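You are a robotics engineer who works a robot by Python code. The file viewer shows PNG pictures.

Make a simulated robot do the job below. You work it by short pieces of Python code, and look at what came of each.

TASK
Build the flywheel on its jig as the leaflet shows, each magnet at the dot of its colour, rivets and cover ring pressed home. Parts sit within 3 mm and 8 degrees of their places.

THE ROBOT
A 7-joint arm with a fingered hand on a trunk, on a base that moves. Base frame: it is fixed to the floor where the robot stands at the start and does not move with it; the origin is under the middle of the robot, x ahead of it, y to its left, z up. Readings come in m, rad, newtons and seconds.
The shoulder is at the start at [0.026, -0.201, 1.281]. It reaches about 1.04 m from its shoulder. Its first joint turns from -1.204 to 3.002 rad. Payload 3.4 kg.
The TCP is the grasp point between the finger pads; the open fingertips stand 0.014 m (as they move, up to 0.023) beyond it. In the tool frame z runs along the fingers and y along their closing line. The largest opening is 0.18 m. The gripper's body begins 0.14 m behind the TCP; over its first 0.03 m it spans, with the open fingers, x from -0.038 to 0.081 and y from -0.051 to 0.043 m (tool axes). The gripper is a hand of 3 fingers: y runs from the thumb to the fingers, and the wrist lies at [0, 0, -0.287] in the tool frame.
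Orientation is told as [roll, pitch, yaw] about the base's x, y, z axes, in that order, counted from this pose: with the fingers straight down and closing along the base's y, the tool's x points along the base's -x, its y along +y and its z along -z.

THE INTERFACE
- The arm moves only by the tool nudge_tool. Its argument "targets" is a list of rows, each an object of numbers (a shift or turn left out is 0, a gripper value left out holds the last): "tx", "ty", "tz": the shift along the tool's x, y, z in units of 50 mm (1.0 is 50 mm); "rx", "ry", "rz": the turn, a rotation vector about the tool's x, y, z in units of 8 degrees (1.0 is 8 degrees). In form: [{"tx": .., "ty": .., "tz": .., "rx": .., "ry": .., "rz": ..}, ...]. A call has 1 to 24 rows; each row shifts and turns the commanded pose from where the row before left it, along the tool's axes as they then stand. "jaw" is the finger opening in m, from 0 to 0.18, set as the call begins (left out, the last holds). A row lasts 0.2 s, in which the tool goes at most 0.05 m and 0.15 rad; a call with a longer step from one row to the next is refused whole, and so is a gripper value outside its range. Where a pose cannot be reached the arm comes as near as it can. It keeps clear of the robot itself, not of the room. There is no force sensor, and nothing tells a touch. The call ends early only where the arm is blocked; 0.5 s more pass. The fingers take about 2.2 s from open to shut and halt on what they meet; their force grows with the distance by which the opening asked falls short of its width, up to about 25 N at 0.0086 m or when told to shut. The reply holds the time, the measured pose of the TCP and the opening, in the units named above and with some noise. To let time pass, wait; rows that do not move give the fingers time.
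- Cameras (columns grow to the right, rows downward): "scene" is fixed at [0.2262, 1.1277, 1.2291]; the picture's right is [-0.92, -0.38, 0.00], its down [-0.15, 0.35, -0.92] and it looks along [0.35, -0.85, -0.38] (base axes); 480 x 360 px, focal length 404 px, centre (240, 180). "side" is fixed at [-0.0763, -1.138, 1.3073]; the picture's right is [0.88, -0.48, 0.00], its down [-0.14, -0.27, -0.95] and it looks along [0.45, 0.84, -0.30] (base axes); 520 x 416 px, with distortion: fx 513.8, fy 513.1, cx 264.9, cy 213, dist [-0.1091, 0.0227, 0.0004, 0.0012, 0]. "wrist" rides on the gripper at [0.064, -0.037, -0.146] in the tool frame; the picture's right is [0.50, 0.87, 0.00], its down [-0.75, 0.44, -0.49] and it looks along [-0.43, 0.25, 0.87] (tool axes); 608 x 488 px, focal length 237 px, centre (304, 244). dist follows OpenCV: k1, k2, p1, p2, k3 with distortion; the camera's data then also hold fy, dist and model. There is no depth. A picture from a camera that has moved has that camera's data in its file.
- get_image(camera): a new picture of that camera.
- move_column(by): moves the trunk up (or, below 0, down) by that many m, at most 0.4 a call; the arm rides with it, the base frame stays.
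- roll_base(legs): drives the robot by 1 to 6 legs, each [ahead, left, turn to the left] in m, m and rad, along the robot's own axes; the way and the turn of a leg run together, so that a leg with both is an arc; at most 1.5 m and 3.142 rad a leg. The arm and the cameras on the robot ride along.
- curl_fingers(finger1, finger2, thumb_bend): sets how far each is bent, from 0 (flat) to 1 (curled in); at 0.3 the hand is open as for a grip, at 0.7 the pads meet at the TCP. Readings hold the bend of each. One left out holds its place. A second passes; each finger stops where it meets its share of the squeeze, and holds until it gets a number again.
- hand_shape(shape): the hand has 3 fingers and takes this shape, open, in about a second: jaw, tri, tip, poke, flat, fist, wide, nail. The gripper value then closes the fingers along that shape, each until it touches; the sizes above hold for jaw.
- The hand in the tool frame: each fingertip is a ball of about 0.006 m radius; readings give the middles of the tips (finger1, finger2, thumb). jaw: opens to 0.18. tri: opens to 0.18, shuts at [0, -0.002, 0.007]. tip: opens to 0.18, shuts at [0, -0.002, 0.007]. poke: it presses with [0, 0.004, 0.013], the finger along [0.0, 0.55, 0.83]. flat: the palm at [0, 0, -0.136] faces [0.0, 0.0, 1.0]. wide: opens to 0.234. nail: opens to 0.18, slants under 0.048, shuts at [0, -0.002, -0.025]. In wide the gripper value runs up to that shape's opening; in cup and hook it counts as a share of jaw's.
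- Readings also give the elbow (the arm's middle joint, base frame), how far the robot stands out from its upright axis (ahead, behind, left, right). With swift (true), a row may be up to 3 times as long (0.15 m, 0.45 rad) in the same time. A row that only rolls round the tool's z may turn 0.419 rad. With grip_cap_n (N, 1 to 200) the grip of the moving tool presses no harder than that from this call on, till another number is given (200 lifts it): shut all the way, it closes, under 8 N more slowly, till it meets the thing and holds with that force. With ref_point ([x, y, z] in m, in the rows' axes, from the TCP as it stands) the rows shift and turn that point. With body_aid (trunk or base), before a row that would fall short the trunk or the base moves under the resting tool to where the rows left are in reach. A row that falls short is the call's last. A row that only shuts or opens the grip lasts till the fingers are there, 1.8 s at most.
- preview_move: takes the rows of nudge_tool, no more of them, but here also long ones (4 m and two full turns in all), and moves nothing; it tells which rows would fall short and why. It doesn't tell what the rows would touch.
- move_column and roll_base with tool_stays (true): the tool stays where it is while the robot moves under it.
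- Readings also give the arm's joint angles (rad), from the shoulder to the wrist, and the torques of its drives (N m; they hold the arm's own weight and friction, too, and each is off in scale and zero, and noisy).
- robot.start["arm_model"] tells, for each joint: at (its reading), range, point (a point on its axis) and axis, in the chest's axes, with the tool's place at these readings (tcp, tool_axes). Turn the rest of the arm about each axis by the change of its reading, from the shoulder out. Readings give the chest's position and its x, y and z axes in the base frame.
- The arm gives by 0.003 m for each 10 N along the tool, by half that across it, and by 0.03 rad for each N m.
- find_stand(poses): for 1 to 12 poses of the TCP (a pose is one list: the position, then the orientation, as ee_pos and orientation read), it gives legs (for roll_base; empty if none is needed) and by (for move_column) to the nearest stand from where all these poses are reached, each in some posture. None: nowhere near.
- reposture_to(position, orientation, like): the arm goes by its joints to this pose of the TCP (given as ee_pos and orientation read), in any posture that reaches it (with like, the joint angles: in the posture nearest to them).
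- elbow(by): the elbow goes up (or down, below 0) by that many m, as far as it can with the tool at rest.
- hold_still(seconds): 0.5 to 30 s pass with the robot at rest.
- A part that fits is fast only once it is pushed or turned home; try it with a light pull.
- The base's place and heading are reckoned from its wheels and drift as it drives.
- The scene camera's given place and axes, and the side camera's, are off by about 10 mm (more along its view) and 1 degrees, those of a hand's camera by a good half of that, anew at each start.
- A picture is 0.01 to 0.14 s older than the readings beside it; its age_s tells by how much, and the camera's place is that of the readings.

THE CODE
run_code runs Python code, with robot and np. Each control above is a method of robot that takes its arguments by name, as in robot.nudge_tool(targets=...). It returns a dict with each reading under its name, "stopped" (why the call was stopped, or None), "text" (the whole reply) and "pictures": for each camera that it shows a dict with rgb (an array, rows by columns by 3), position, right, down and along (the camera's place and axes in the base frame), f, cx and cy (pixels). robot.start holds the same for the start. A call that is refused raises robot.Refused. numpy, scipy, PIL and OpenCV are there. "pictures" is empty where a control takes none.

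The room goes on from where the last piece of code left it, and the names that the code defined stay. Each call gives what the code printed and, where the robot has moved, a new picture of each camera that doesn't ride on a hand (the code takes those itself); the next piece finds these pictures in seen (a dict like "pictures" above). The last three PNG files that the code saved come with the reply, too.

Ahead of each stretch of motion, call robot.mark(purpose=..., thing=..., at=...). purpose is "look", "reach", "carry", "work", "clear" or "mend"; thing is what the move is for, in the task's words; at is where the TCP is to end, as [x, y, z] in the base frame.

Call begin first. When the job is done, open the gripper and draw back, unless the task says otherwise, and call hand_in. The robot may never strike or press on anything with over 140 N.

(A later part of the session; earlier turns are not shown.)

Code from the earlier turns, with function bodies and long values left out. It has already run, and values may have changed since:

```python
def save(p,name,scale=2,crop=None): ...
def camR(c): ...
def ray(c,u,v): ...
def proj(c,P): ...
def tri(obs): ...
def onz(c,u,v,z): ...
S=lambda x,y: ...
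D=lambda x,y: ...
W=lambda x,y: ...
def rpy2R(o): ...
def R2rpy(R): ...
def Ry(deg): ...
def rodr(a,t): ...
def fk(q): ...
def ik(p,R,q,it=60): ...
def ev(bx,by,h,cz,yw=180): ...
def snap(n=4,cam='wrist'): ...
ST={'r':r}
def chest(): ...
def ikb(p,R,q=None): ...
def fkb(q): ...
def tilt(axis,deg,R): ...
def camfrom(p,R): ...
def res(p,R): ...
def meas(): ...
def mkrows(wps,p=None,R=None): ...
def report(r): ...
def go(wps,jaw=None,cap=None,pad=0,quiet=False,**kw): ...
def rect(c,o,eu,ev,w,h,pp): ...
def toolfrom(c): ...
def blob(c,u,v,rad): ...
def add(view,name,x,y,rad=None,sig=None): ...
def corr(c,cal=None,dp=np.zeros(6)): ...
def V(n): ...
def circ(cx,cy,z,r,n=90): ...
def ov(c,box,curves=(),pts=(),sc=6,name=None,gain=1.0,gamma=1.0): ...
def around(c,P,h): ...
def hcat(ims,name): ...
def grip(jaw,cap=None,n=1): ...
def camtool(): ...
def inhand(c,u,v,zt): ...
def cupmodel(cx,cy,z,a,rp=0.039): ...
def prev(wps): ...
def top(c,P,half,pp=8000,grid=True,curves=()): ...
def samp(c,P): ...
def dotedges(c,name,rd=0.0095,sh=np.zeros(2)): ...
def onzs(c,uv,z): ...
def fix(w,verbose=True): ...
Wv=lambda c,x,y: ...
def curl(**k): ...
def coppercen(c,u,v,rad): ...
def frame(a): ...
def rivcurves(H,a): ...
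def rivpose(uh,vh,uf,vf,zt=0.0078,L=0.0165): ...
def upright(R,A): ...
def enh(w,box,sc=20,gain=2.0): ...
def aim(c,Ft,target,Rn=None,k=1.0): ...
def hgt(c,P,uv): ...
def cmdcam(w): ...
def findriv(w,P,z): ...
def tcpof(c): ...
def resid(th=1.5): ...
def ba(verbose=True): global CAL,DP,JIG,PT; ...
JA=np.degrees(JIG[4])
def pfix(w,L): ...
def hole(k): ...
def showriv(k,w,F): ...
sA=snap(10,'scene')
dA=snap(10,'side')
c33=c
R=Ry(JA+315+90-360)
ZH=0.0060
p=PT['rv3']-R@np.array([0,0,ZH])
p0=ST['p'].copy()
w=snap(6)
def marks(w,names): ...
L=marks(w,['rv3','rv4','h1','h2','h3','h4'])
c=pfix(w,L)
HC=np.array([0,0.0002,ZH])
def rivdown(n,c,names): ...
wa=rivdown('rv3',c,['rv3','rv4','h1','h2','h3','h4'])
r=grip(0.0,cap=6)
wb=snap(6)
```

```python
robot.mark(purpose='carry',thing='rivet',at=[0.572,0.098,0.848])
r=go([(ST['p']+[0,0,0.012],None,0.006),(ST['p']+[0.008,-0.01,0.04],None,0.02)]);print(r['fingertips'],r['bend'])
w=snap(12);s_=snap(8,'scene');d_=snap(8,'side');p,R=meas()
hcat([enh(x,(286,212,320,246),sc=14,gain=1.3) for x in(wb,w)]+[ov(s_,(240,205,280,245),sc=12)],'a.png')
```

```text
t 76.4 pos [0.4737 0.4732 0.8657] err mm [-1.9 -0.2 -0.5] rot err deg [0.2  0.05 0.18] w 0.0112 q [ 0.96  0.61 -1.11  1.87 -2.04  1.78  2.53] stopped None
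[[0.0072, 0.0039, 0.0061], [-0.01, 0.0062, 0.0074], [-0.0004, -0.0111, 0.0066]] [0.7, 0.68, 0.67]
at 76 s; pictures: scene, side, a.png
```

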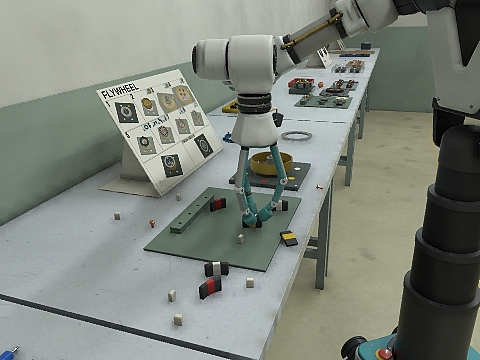

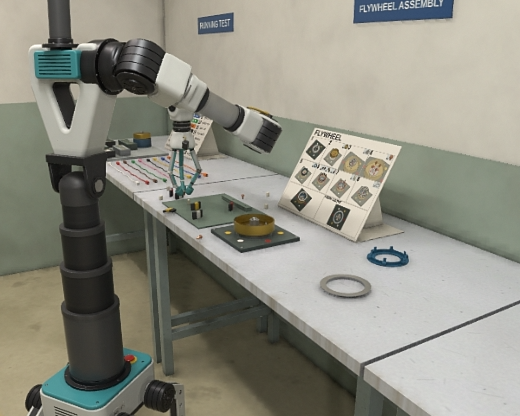

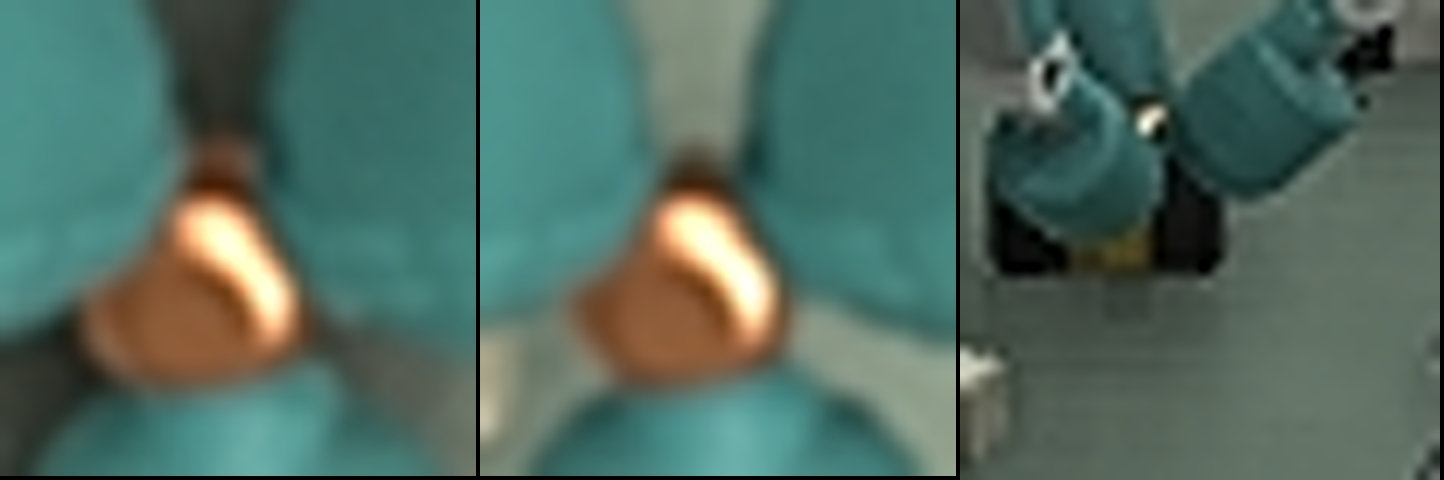

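```python
H,F,A=rivpose(300.1,231.6,302.0,223.7,0.0063,0.0132);print(H,F,A,np.degrees(np.arccos(A[2])))
def rivplace(k,yaw,A,lean=3):
    a=np.radians(JA+45+90*k);out=np.array([np.cos(a),np.sin(a),0])
    RT=tilt(np.cross([0,0,1],out),lean,upright(Ry(yaw),A));return RT,out
RT,out=rivplace(3,JA+315-150,A);p=hole(3)+[0,0,0.004]-RT@F
T=np.array(r['fingertips'])@RT.T+p;print('ball to boss',np.linalg.norm(T[:,:2]-JIG[:2],axis=1)-0.0135,T[:,2])
wps=[([0.52,0.30,0.895],Ry(107),0.04),(p+[0,0.03,0.04],RT,0.04),(p+out*0.002+[0,0,0.03],None,0.025),(p+out*0.001+[0,0,0.012],None,0.02),(p,None,0.012)]
print(prev(wps))
r=go(wps);print(r['fingertips'])
w=snap(12)
def showriv(k,w,F):
    c=fix(w);print('foot-hole',(c['tcp']+c['Rt']@F-hole(k))*1000)
    cur=[circ(*hole(j),0.0028,20) for j in range(4)]
    hcat([enh(w,(286,208,320,246),sc=18,gain=1.4),ov(c,(264,190,344,266),cur,pts=[c['tcp']+c['Rt']@F],sc=9,gamma=0.7)],'a.png');return c
c=showriv(3,w,F)
```

```text
[-0.002  -0.0016  0.0063] [-0.0013 -0.0005  0.0194] [0.0512 0.0782 0.9956] 5.365410811916594
ball to boss [0.0195 0.0086 0.0075] [0.8484 0.8486 0.8502]
every row is in reach
fingertips at the last pose, as now bent (base frame): [[0.58, 0.089, 0.848], [0.563, 0.091, 0.849], [0.577, 0.105, 0.851]]
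t 81.1 pos [0.5736 0.0944 0.8549] err mm [-0.9 -0.5 -0.7] rot err deg [0.25 0.03 0.13] w 0.0095 q [ 0.75  1.83 -1.31  2.08 -1.52  0.92 -0.44] stopped None
[[0.006, 0.0038, 0.0078], [-0.009, 0.005, 0.0065], [0.0, -0.0119, 0.0069]]
fix {'dYf': 48, 'dWf': 48, 'dR1': 24} dp [-0.7  0.7  0.1  0.9  0.8 -2.3] rd 0.0088 rms 0.17 tcp [0.5749 0.0953 0.8556]
foot-hole [0.3006 0.4758 4.0895]
at 81 s; pictures: scene, side, a.png
```

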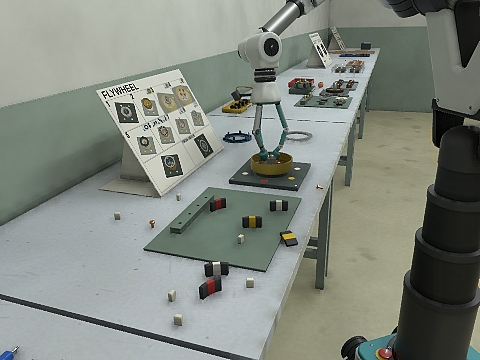

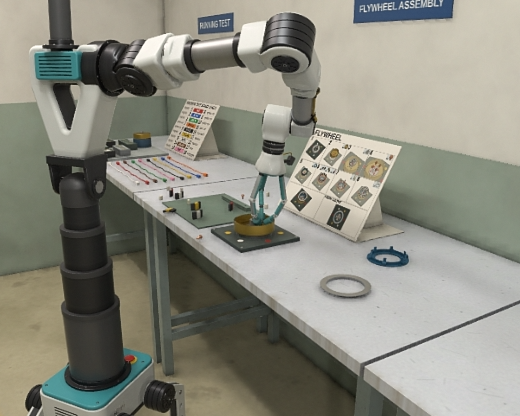

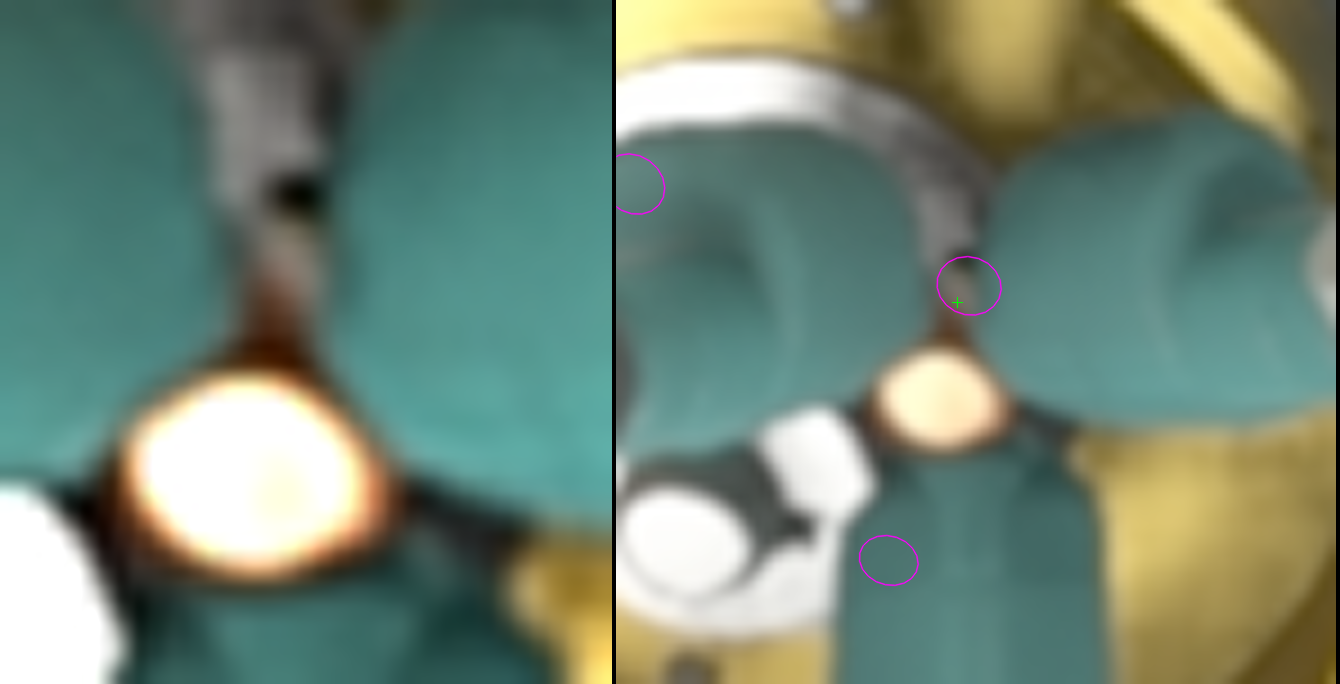

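```python
H,F,A=rivpose(299.8,232.6,301.0,224.9,0.0058,0.0132);print(F,c['Rt']@A,'foot-hole',(c['tcp']+c['Rt']@F-hole(3))*1000)
p=aim(c,F,hole(3)+[0,0,0.001])
r=go([(p,None,0.003),(p+[0,0,-0.0055],None,0.002)]);print(r['fingertips'])
w=snap(12);c=showriv(3,w,F)
```

```text
[-0.0024 -0.0008  0.019 ] [-0.0716  0.0713 -0.9951] foot-hole [-0.6349  0.9039  4.6792]
t 82.5 pos [0.5755 0.093  0.8494] err mm [ 0.3 -1.   3. ] rot err deg [ 0.13 -0.24  0.08] w 0.0118 q [ 0.74  1.82 -1.32  2.07 -1.53  0.9  -0.44] stopped None
[[0.0057, 0.0034, 0.0052], [-0.0103, 0.0054, 0.0073], [-0.0006, -0.0113, 0.0058]]
fix {'dR0': 17, 'dYf': 48, 'dWf': 48, 'dR1': 22} dp [ 0.2  0.1  0.2  0.  -0.2 -3.1] rd 0.0088 rms 0.16 tcp [0.5754 0.0943 0.8489]
foot-hole [ 0.0021 -0.1874 -2.0584]
at 83 s; pictures: scene, side, a.png
```

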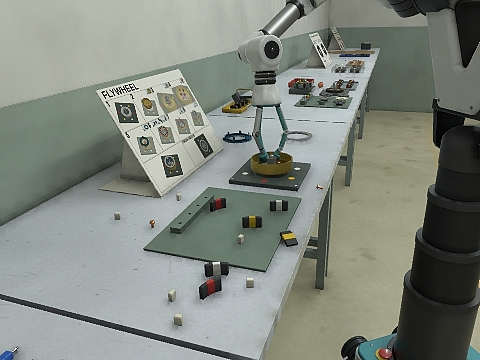

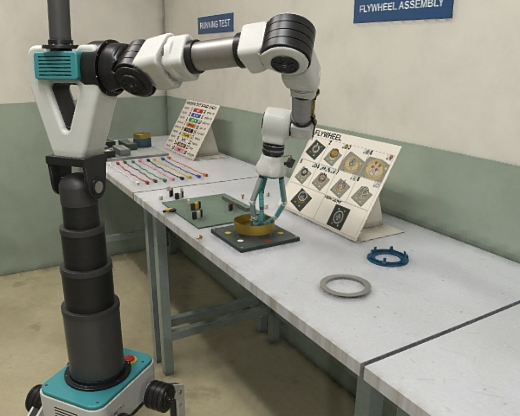

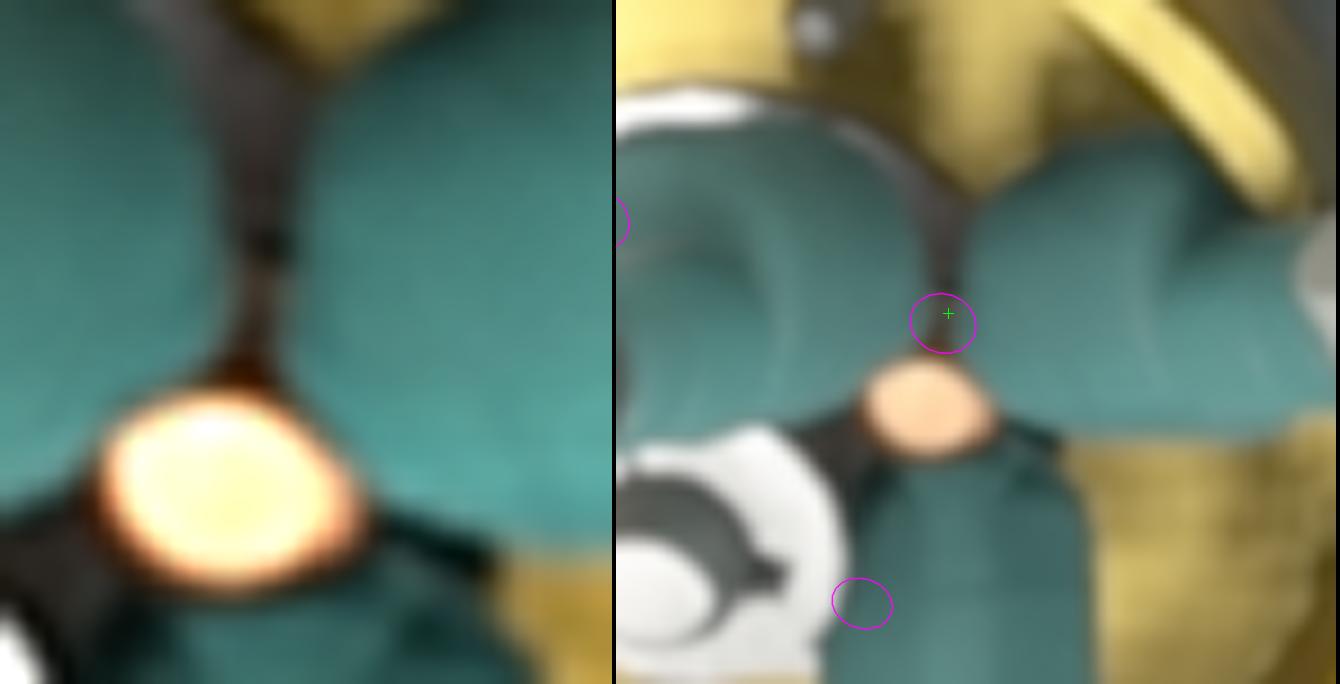

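```python
Fw=ST['p']+ST['R']@F
Rn=tilt(np.cross([0,0,1],out),-9,ST['R'])
Rm=tilt(np.cross([0,0,1],out),-4.5,ST['R'])
r=go([(Fw+[0,0,0.001]-Rm@F,Rm),(Fw+[0,0,0.0005]-Rn@F,Rn),(Fw+[0,0,-0.0005]-Rn@F,Rn)]);print(r['fingertips'])
w=snap(12);c=showriv(3,w,F)
```

```text
t 83.5 pos [0.5732 0.0954 0.8467] err mm [ 0.2 -0.6  0.3] rot err deg [-0.1   0.05 -0.06] w 0.0092 q [ 0.73  1.78 -1.25  2.18 -1.8   1.02 -0.15] stopped None
[[0.0054, 0.0038, 0.0071], [-0.0103, 0.0054, 0.0073], [-0.0004, -0.0113, 0.0073]]
fix {'dYf': 48, 'dWf': 48, 'dR1': 27} dp [ 0.4  1.6 -0.1  1.1 -0.4 -2. ] rd 0.0088 rms 0.17 tcp [0.5742 0.0956 0.8457]
foot-hole [ 0.9008 -0.9209 -5.8065]
at 84 s; pictures: scene, side, a.png
```

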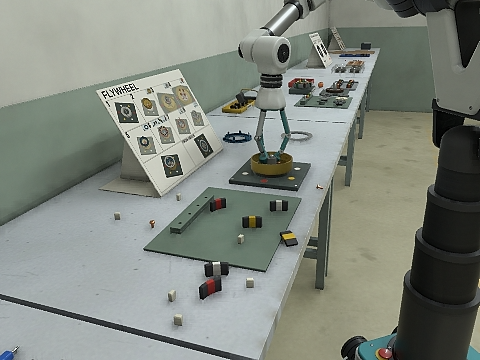

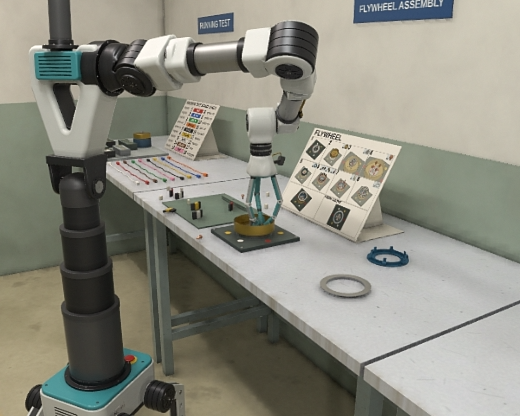

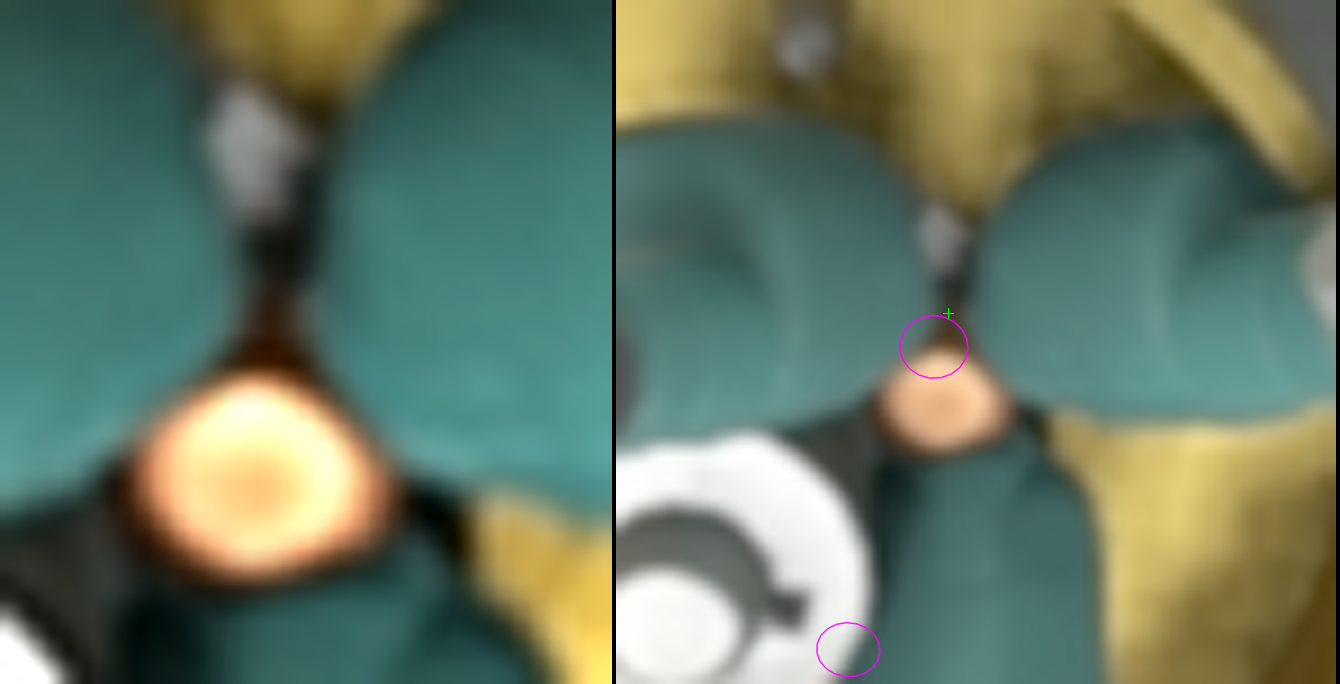

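```python
robot.mark(purpose='clear',thing='rivet',at=(ST['p']+[0,0,0.04]).tolist())
r=grip(0.019)
wa=snap(6)
r=go([(ST['p']+[0,0,0.02],None,0.01),(ST['p']+[0.003,0.012,0.05],None,0.03)])
w=snap(8);c=fix(w);c35=c
hcat([ov(wa,(264,190,344,266),sc=8,gamma=0.7),top(c,[*JIG[:2],0.8345],0.04,8000,curves=[circ(*hole(k)[:2],0,0.0057) for k in range(4)])],'a.png')
```

```text
t 84.9 pos [0.573  0.0959 0.8471] err mm [-0.  -0.1  0.7] rot err deg [-0.1   0.04  0.05] w 0.0165 q [ 0.73  1.78 -1.25  2.18 -1.8   1.02 -0.15] stopped None
tips [[0.0088, 0.0045, 0.006], [-0.0124, 0.0059, 0.0072], [0.0003, -0.0143, 0.0068]] [0.68, 0.66, 0.66]
t 86.3 pos [0.5745 0.1082 0.895 ] err mm [-1.5  0.2 -1.4] rot err deg [-0.1   0.04  0.05] w 0.0199 q [ 0.77  1.81 -1.15  2.22 -1.71  1.13 -0.17] stopped None
fix {'dYf': 48, 'dWf': 48, 'dR1': 34} dp [ 0.5  0.7  0.2  1.2 -0.2 -1.5] rd 0.0088 rms 0.18 tcp [0.5753 0.1086 0.8954]
at 86 s; pictures: scene, side, a.png
```

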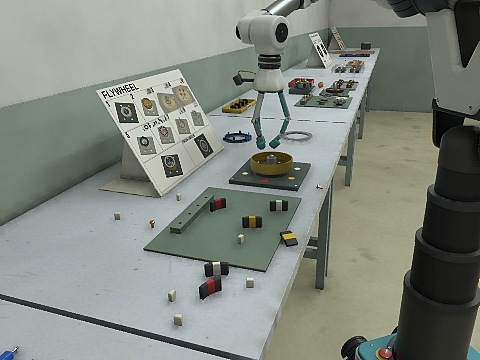

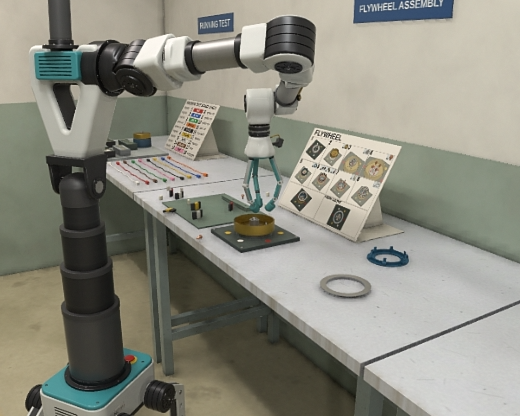

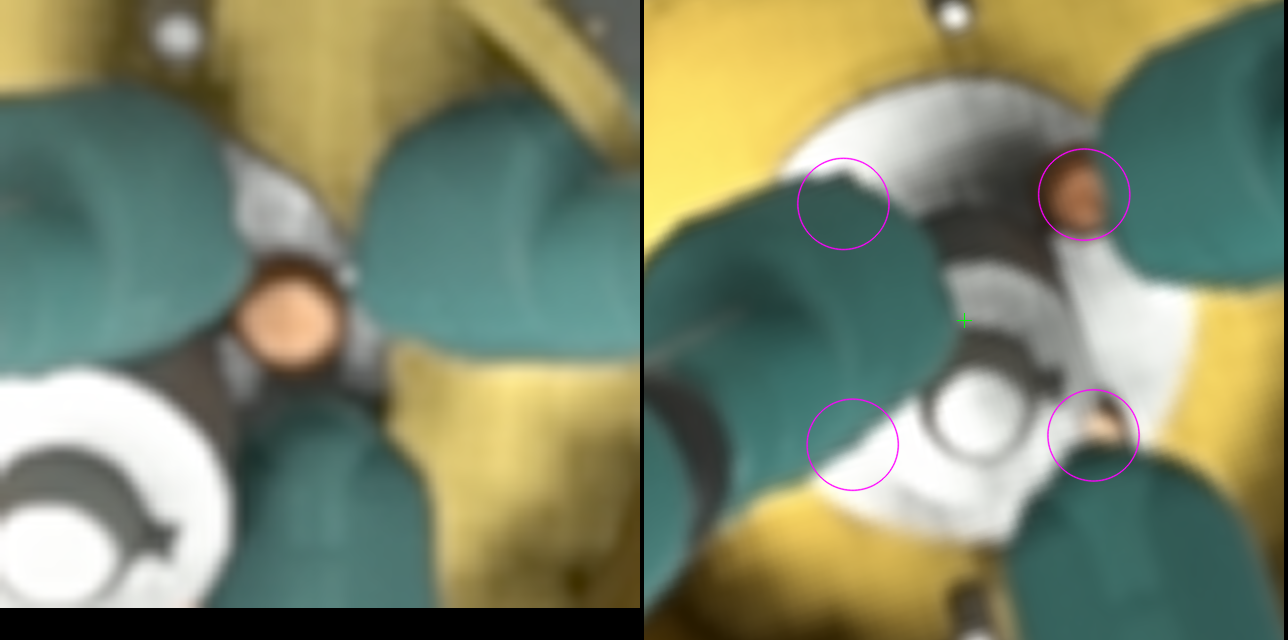

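```python
R=Ry(JA+45-150+360);HC=np.array([-0.001,-0.0007,0.0062])
p=PT['rv4']-R@HC
robot.mark(purpose='reach',thing='rivet',at=p.tolist())
wps=[([0.64,0.33,0.90],Ry(215),0.04),(p+[-0.005,-0.02,0.05],R,0.04),(p+[0,0,0.02],None,0.025)]
r=go(wps,jaw=0.028)
w=snap(6);save(w,'w.png',2);w36=w
names=['rv4','h1','h2','h3','h4'];L=marks(w,names);print(L);c=pfix(w,L);print(c['tcp'],c['tcp']-ST['p'])
```

```text
t 89.6 pos [0.7059 0.4906 0.84  ] err mm [-1.6 -1.6 -0.1] rot err deg [ 0.11 -0.03  0.  ] w 0.0293 q [ 1.16  0.63 -1.2   1.2  -1.93  1.54 -1.72] stopped None
[('rv4', np.float64(303.4612190498442), np.float64(219.65593062134127)), ('h1', np.float64(204.9478810634676), np.float64(330.4494570691307)), ('h2', np.float64(207.92691501848182), np.float64(297.78710475401175)), ('h3', np.float64(211.4861933149322), np.float64(257.9606638227684)), ('h4', np.float64(216.04656413292096), np.float64(208.3072584473042))]
[0.7061 0.4909 0.8388] [-0.0013 -0.0013 -0.0013]
at 90 s; pictures: scene, side, w.png
```

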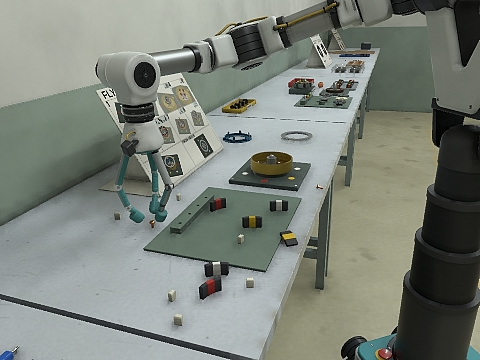

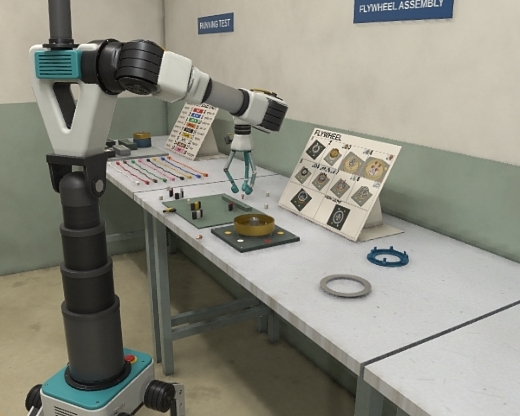

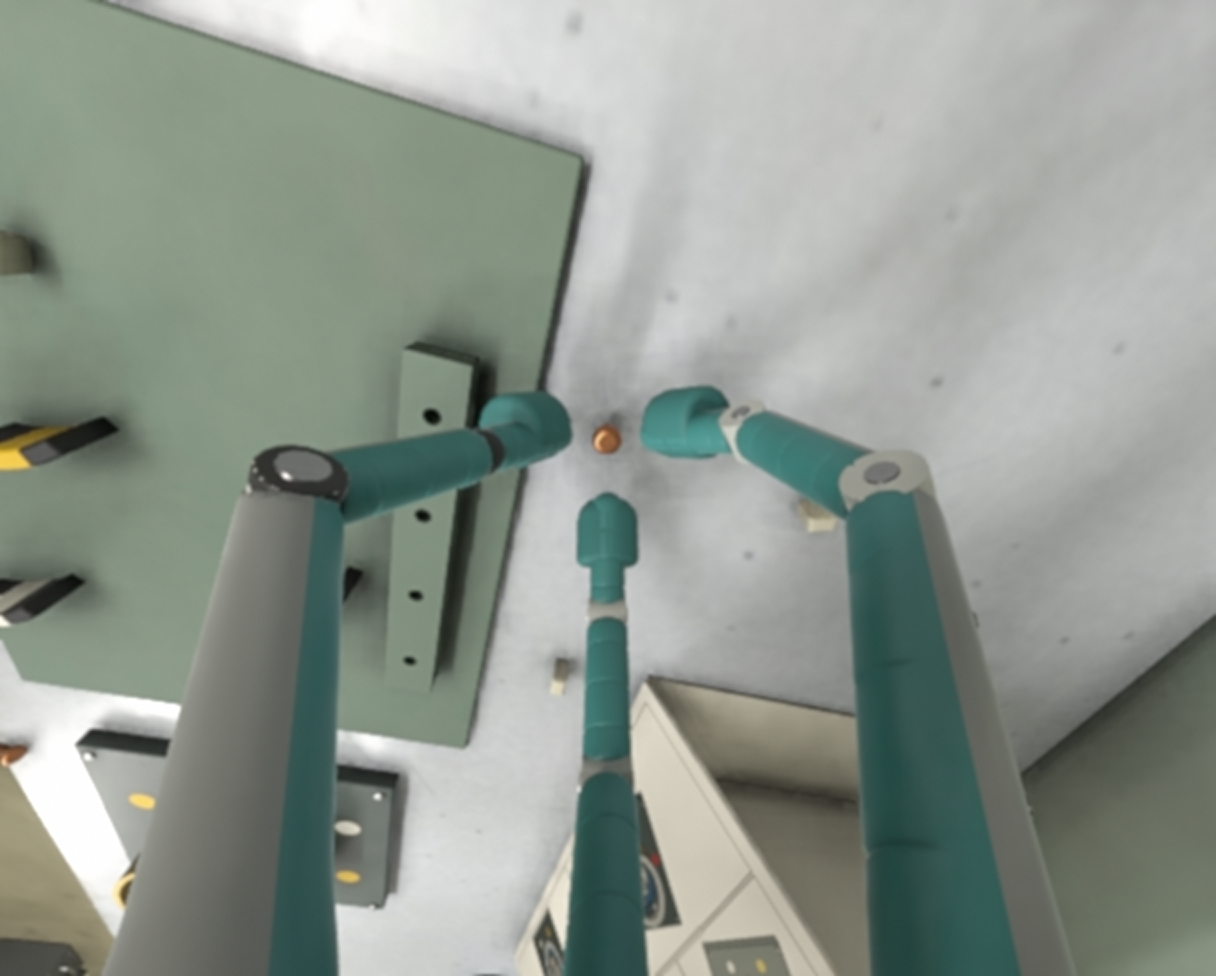

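```python
wa=rivdown('rv4',c,names)
r=grip(0.0,cap=6)
wb=snap(6)
robot.mark(purpose='carry',thing='rivet',at=[0.571,0.129,0.846])
r=go([(ST['p']+[0,0,0.012],None,0.006),(ST['p']+[-0.003,-0.012,0.045],None,0.02)]);print(r['fingertips'],r['bend'])
w=snap(12)
hcat([enh(x,(286,212,320,246),sc=14,gain=1.1) for x in(wa,wb,w)],'a.png')
```

```text
t 90.4 pos [0.7086 0.4936 0.821 ] err mm [-0.2  0.1 -0.4] rot err deg [ 0.14 -0.15  0.  ] w 0.0293 q [ 1.14  0.62 -1.21  1.17 -1.94  1.5  -1.73] stopped None
head in hand [-1.2465 -1.914   7.2397] 300.2039864512105 229.9634052111016
t 91.0 pos [0.7073 0.494  0.82  ] err mm [-0.3  0.5 -0.4] rot err deg [ 0.14 -0.15  0.  ] w 0.0293 q [ 1.13  0.62 -1.21  1.18 -1.95  1.5  -1.73] stopped None
[-1.3133 -0.0152  6.    ]
t 92.4 pos [0.7073 0.4939 0.82  ] err mm [-0.3  0.4 -0.4] rot err deg [ 0.14 -0.15  0.  ] w 0.009 q [ 1.13  0.62 -1.21  1.18 -1.95  1.5  -1.73] stopped None
tips [[0.0082, 0.0063, 0.0069], [-0.0073, 0.0036, 0.0064], [0.0003, -0.0099, 0.0063]] [0.69, 0.69, 0.68]
t 93.8 pos [0.7035 0.4819 0.8643] err mm [-1.1  0.4 -1.1] rot err deg [-0.16  0.09  0.17] w 0.0084 q [ 1.18  0.66 -1.2   1.26 -1.91  1.58 -1.7 ] stopped None
[[0.0082, 0.0063, 0.0069], [-0.0081, 0.005, 0.0073], [0.0003, -0.0099, 0.0063]] [0.69, 0.69, 0.68]
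at 94 s; pictures: scene, side, a.png
```

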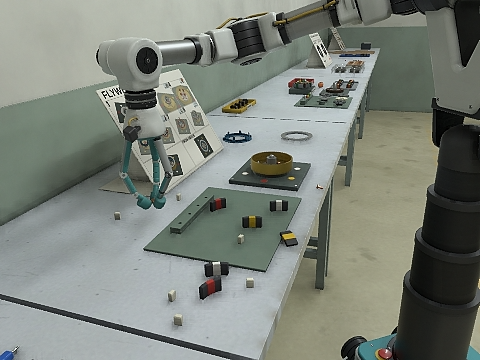

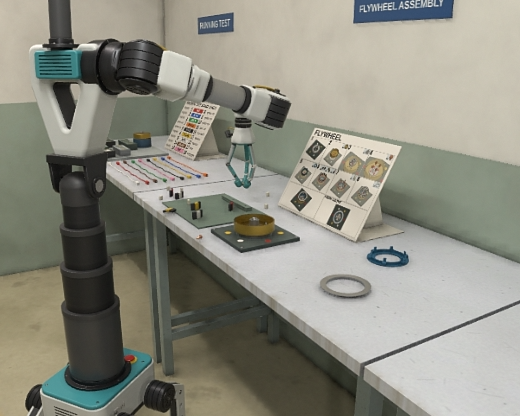

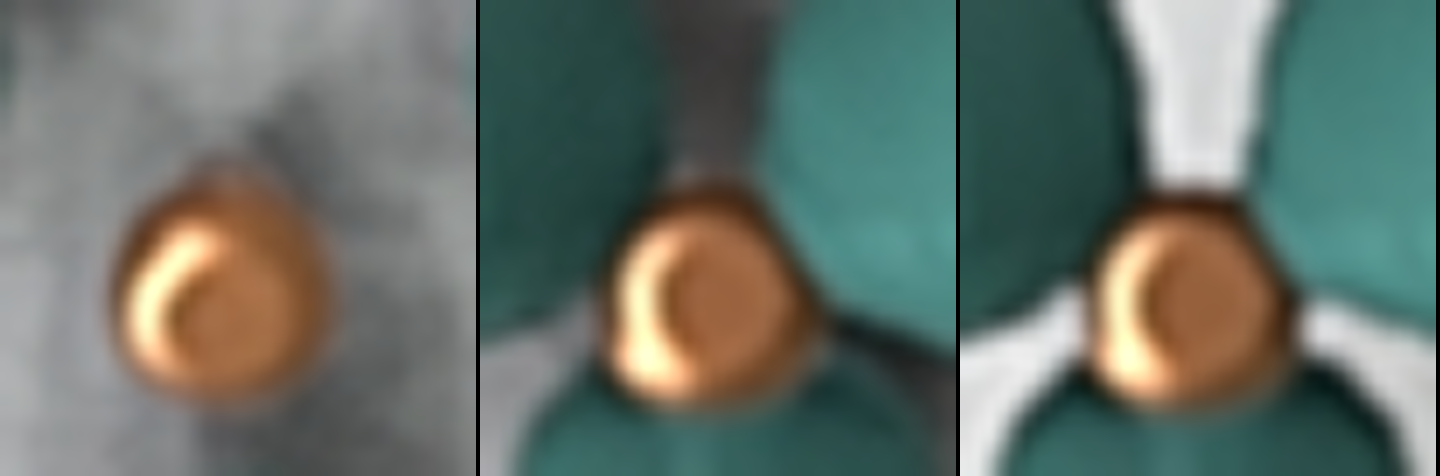

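```python
w37=snap(24);s_=snap(24,'scene');d_=snap(24,'side')
hcat([ov(s_,(132,186,172,220),sc=18,gamma=0.8),ov(d_,(225,170,260,200),sc=20,gamma=0.8)],'a.png')
hcat([ov(x,(284,212,322,250),sc=18,gamma=0.8) for x in(wa,w37)],'b.png')
```

```text
at 94 s; pictures: a.png, b.png
```

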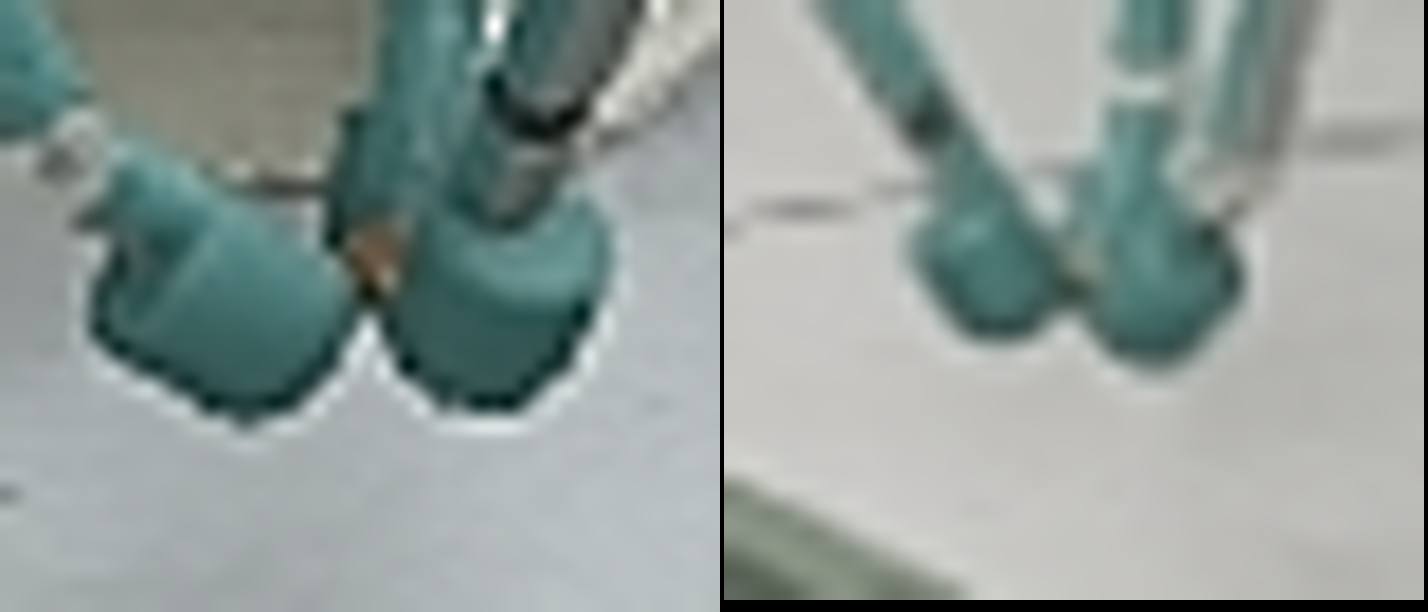

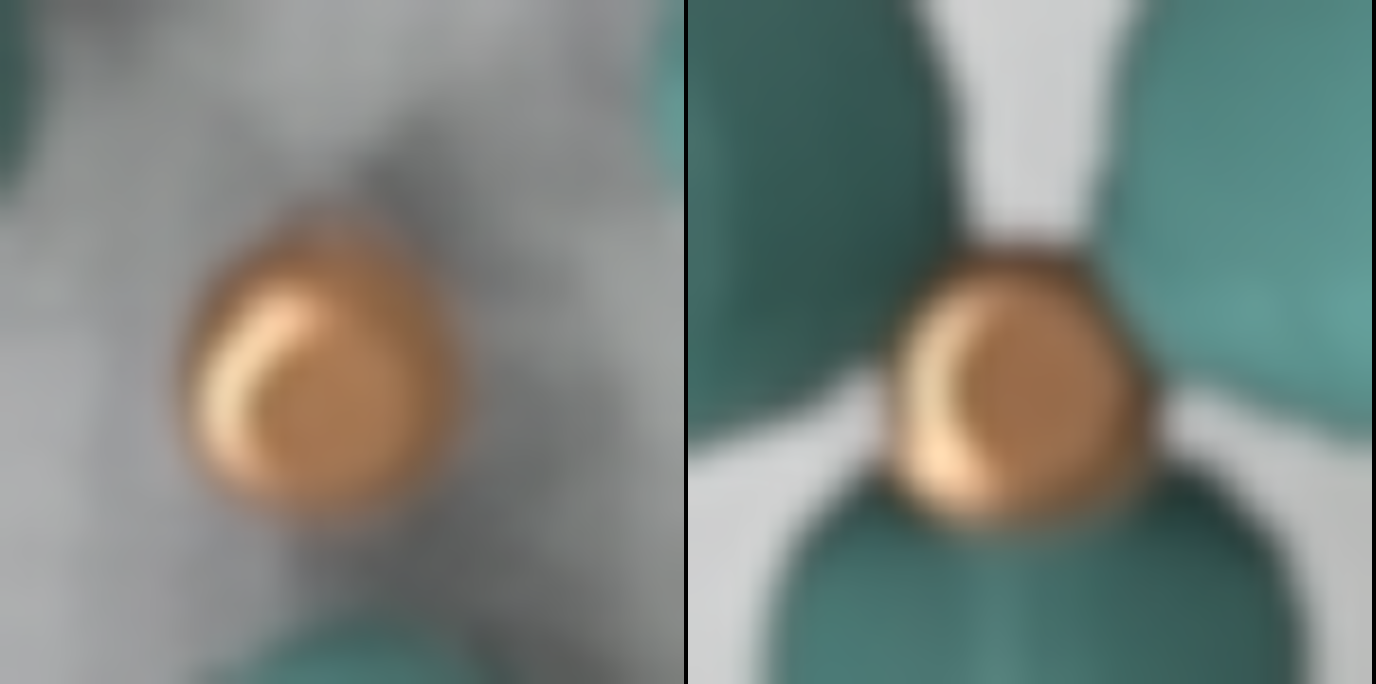

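```python
p=np.array([0.712,0.487,0.8185])
robot.mark(purpose='mend',thing='rivet',at=p.tolist())
r=go([(p+[0,0,0.012],None,0.02),(p+[0,0,0.003],None,0.005),(p,None,0.002)]);print(r['fingertips'],r['bend'])
w=snap(12);c=pfix(w,marks(w,['h1','h2','h3','h4']));print(c['tcp']);w38=w;c38=c
hcat([ov(x,(279,207,327,255),sc=14,gamma=0.8) for x in(w37,w)],'a.png')
```

```text
t 95.4 pos [0.7115 0.4872 0.8174] err mm [-0.5  0.2 -1.1] rot err deg [0.3  0.05 0.  ] w 0.0084 q [ 1.13  0.63 -1.21  1.17 -1.94  1.49 -1.74] stopped None
[[0.0077, 0.0038, 0.0073], [-0.0088, 0.0039, 0.0074], [0.0003, -0.0099, 0.0063]] [0.69, 0.69, 0.68]
[0.7122 0.4885 0.818 ]
at 95 s; pictures: scene, side, a.png
```

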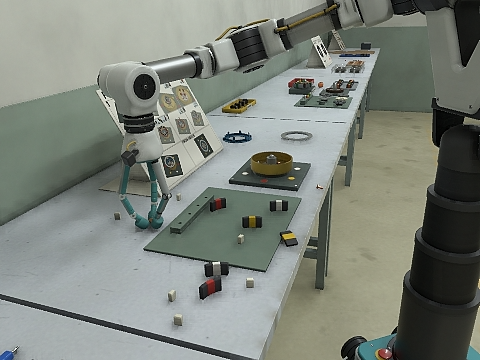

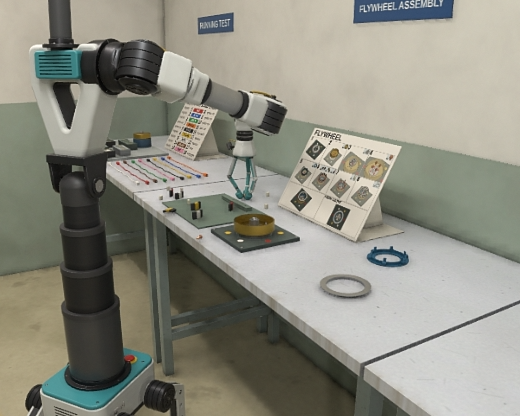

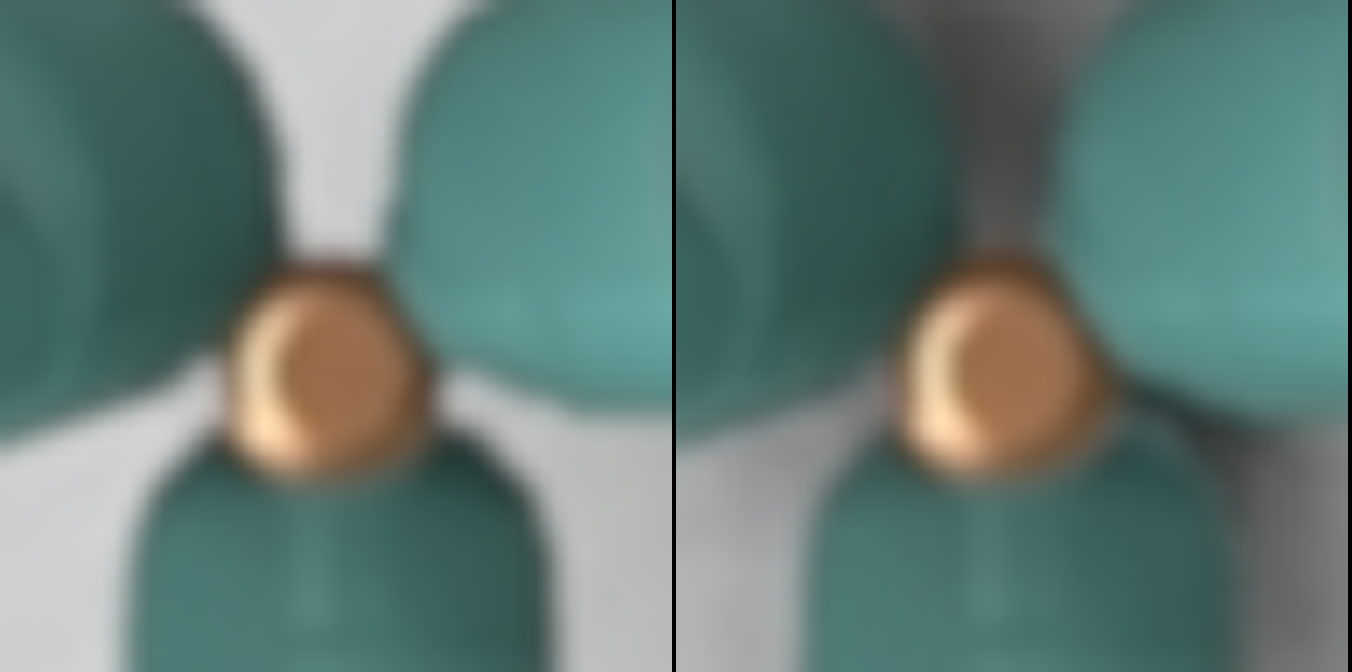

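```python
r=go([(ST['p']+[0,0,-0.0017],None,0.002)])
wa=snap(8)
r=curl(finger2=0.66)
w=snap(12)
hcat([ov(x,(279,207,327,255),sc=10,gamma=0.8) for x in(w38,wa,w)],'a.png')
```

```text
t 95.8 pos [0.7117 0.4862 0.8171] err mm [-0.3 -0.8  0.3] rot err deg [0.33 0.16 0.  ] w 0.0084 q [ 1.13  0.63 -1.21  1.16 -1.94  1.49 -1.74] stopped None
t 97.1 pos [0.7121 0.486  0.8168] err mm [ 0.1 -1.   0. ] rot err deg [0.3  0.05 0.  ] w 0.0001 q [ 1.13  0.63 -1.21  1.16 -1.94  1.49 -1.74] stopped None
tips [[0.0034, 0.0011, 0.0054], [-0.0142, 0.0082, 0.0074], [0.0002, -0.0059, 0.0045]] [0.71, 0.65, 0.69]
at 97 s; pictures: scene, side, a.png
```

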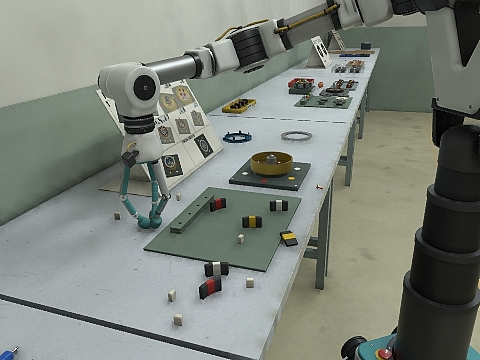

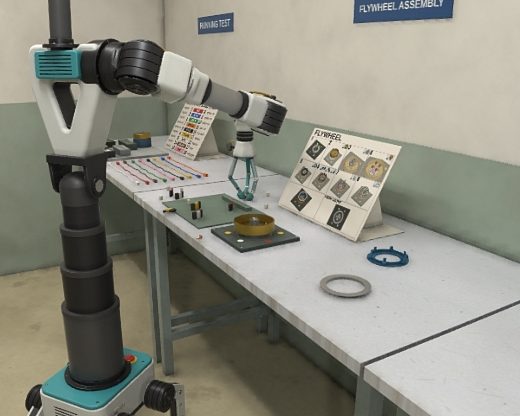

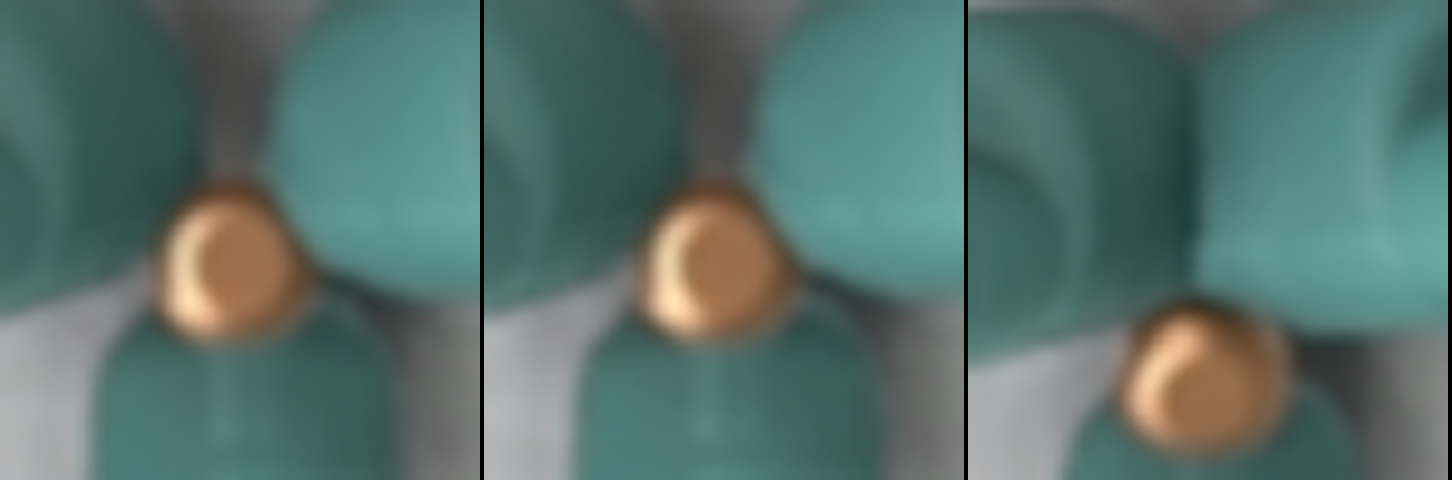

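```python
w39=w;u,v,d=coppercen(w,302.8,244.8,11);print(u,v,d,inhand(w,u,v,0.0032))
r=curl(finger1=0.692,thumb_bend=0.685,finger2=0.642)
w=snap(12);u,v,d=coppercen(w,302.8,244.8,13);print(u,v,d,inhand(w,u,v,0.0032))
hcat([ov(x,(279,215,327,270),sc=12,gamma=0.8) for x in(w39,w)],'a.png')
```

```text
302.4032260565585 244.93553078683627 16.15549487750166 [-0.0091  0.0044  0.0032]
t 98.2 pos [0.7121 0.486  0.8168] err mm [ 0.1 -1.   0. ] rot err deg [0.3  0.05 0.  ] w 0.0016 q [ 1.13  0.63 -1.21  1.16 -1.94  1.49 -1.74] stopped None
tips [[0.0072, 0.0039, 0.0069], [-0.0167, 0.0091, 0.007], [-0.0005, -0.0111, 0.0074]] [0.69, 0.64, 0.68]
291.8662680965832 250.28312090201052 3.2322743668023177 [-0.0169  0.      0.0032]
at 98 s; pictures: scene, side, a.png
```

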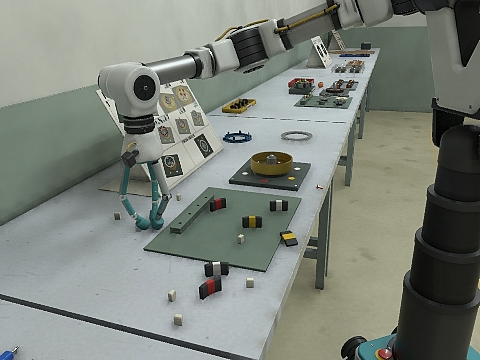

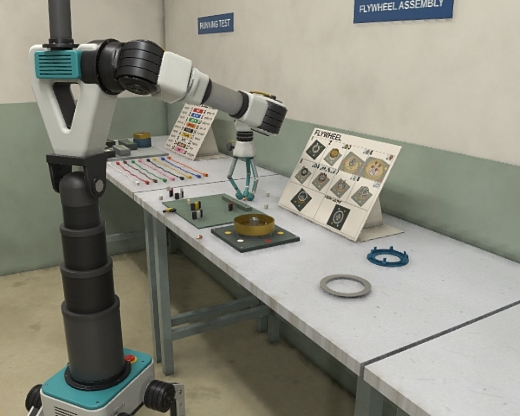

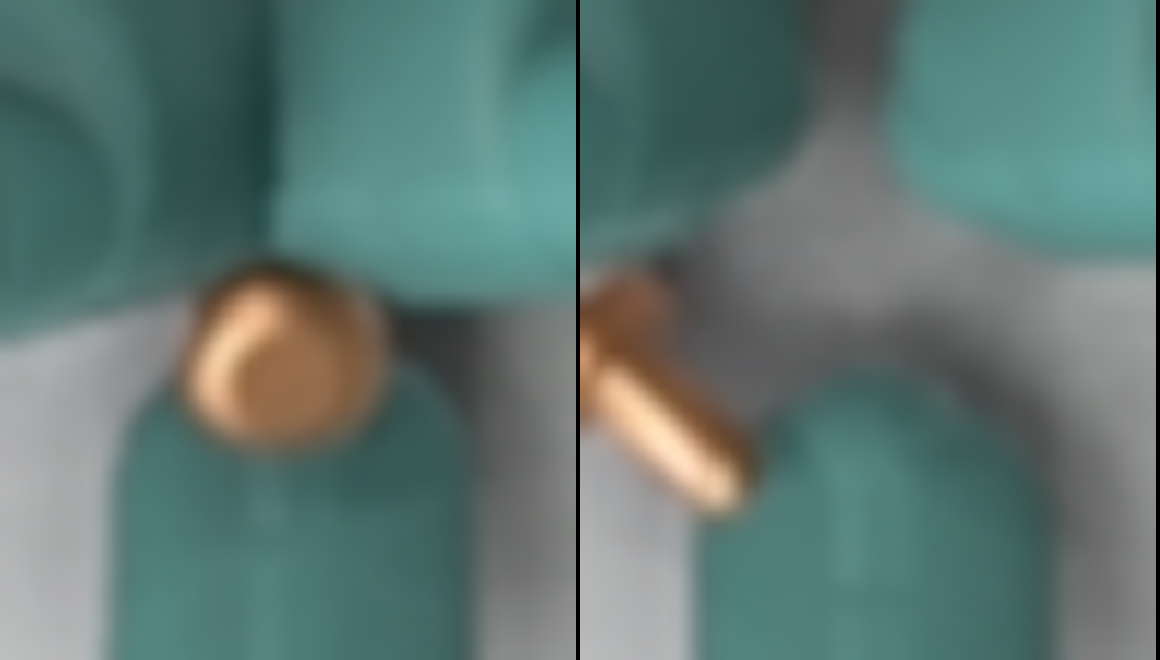

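```python
w40=snap(20);s_=snap(20,'scene');d_=snap(20,'side')
hcat([ov(w40,(250,205,330,285),sc=10,gamma=0.8),ov(s_,(130,205,170,240),sc=18,gamma=0.8)],'a.png')
ov(d_,(225,180,265,210),sc=20,name='b.png')
```

```text
at 98 s; pictures: a.png, b.png
```

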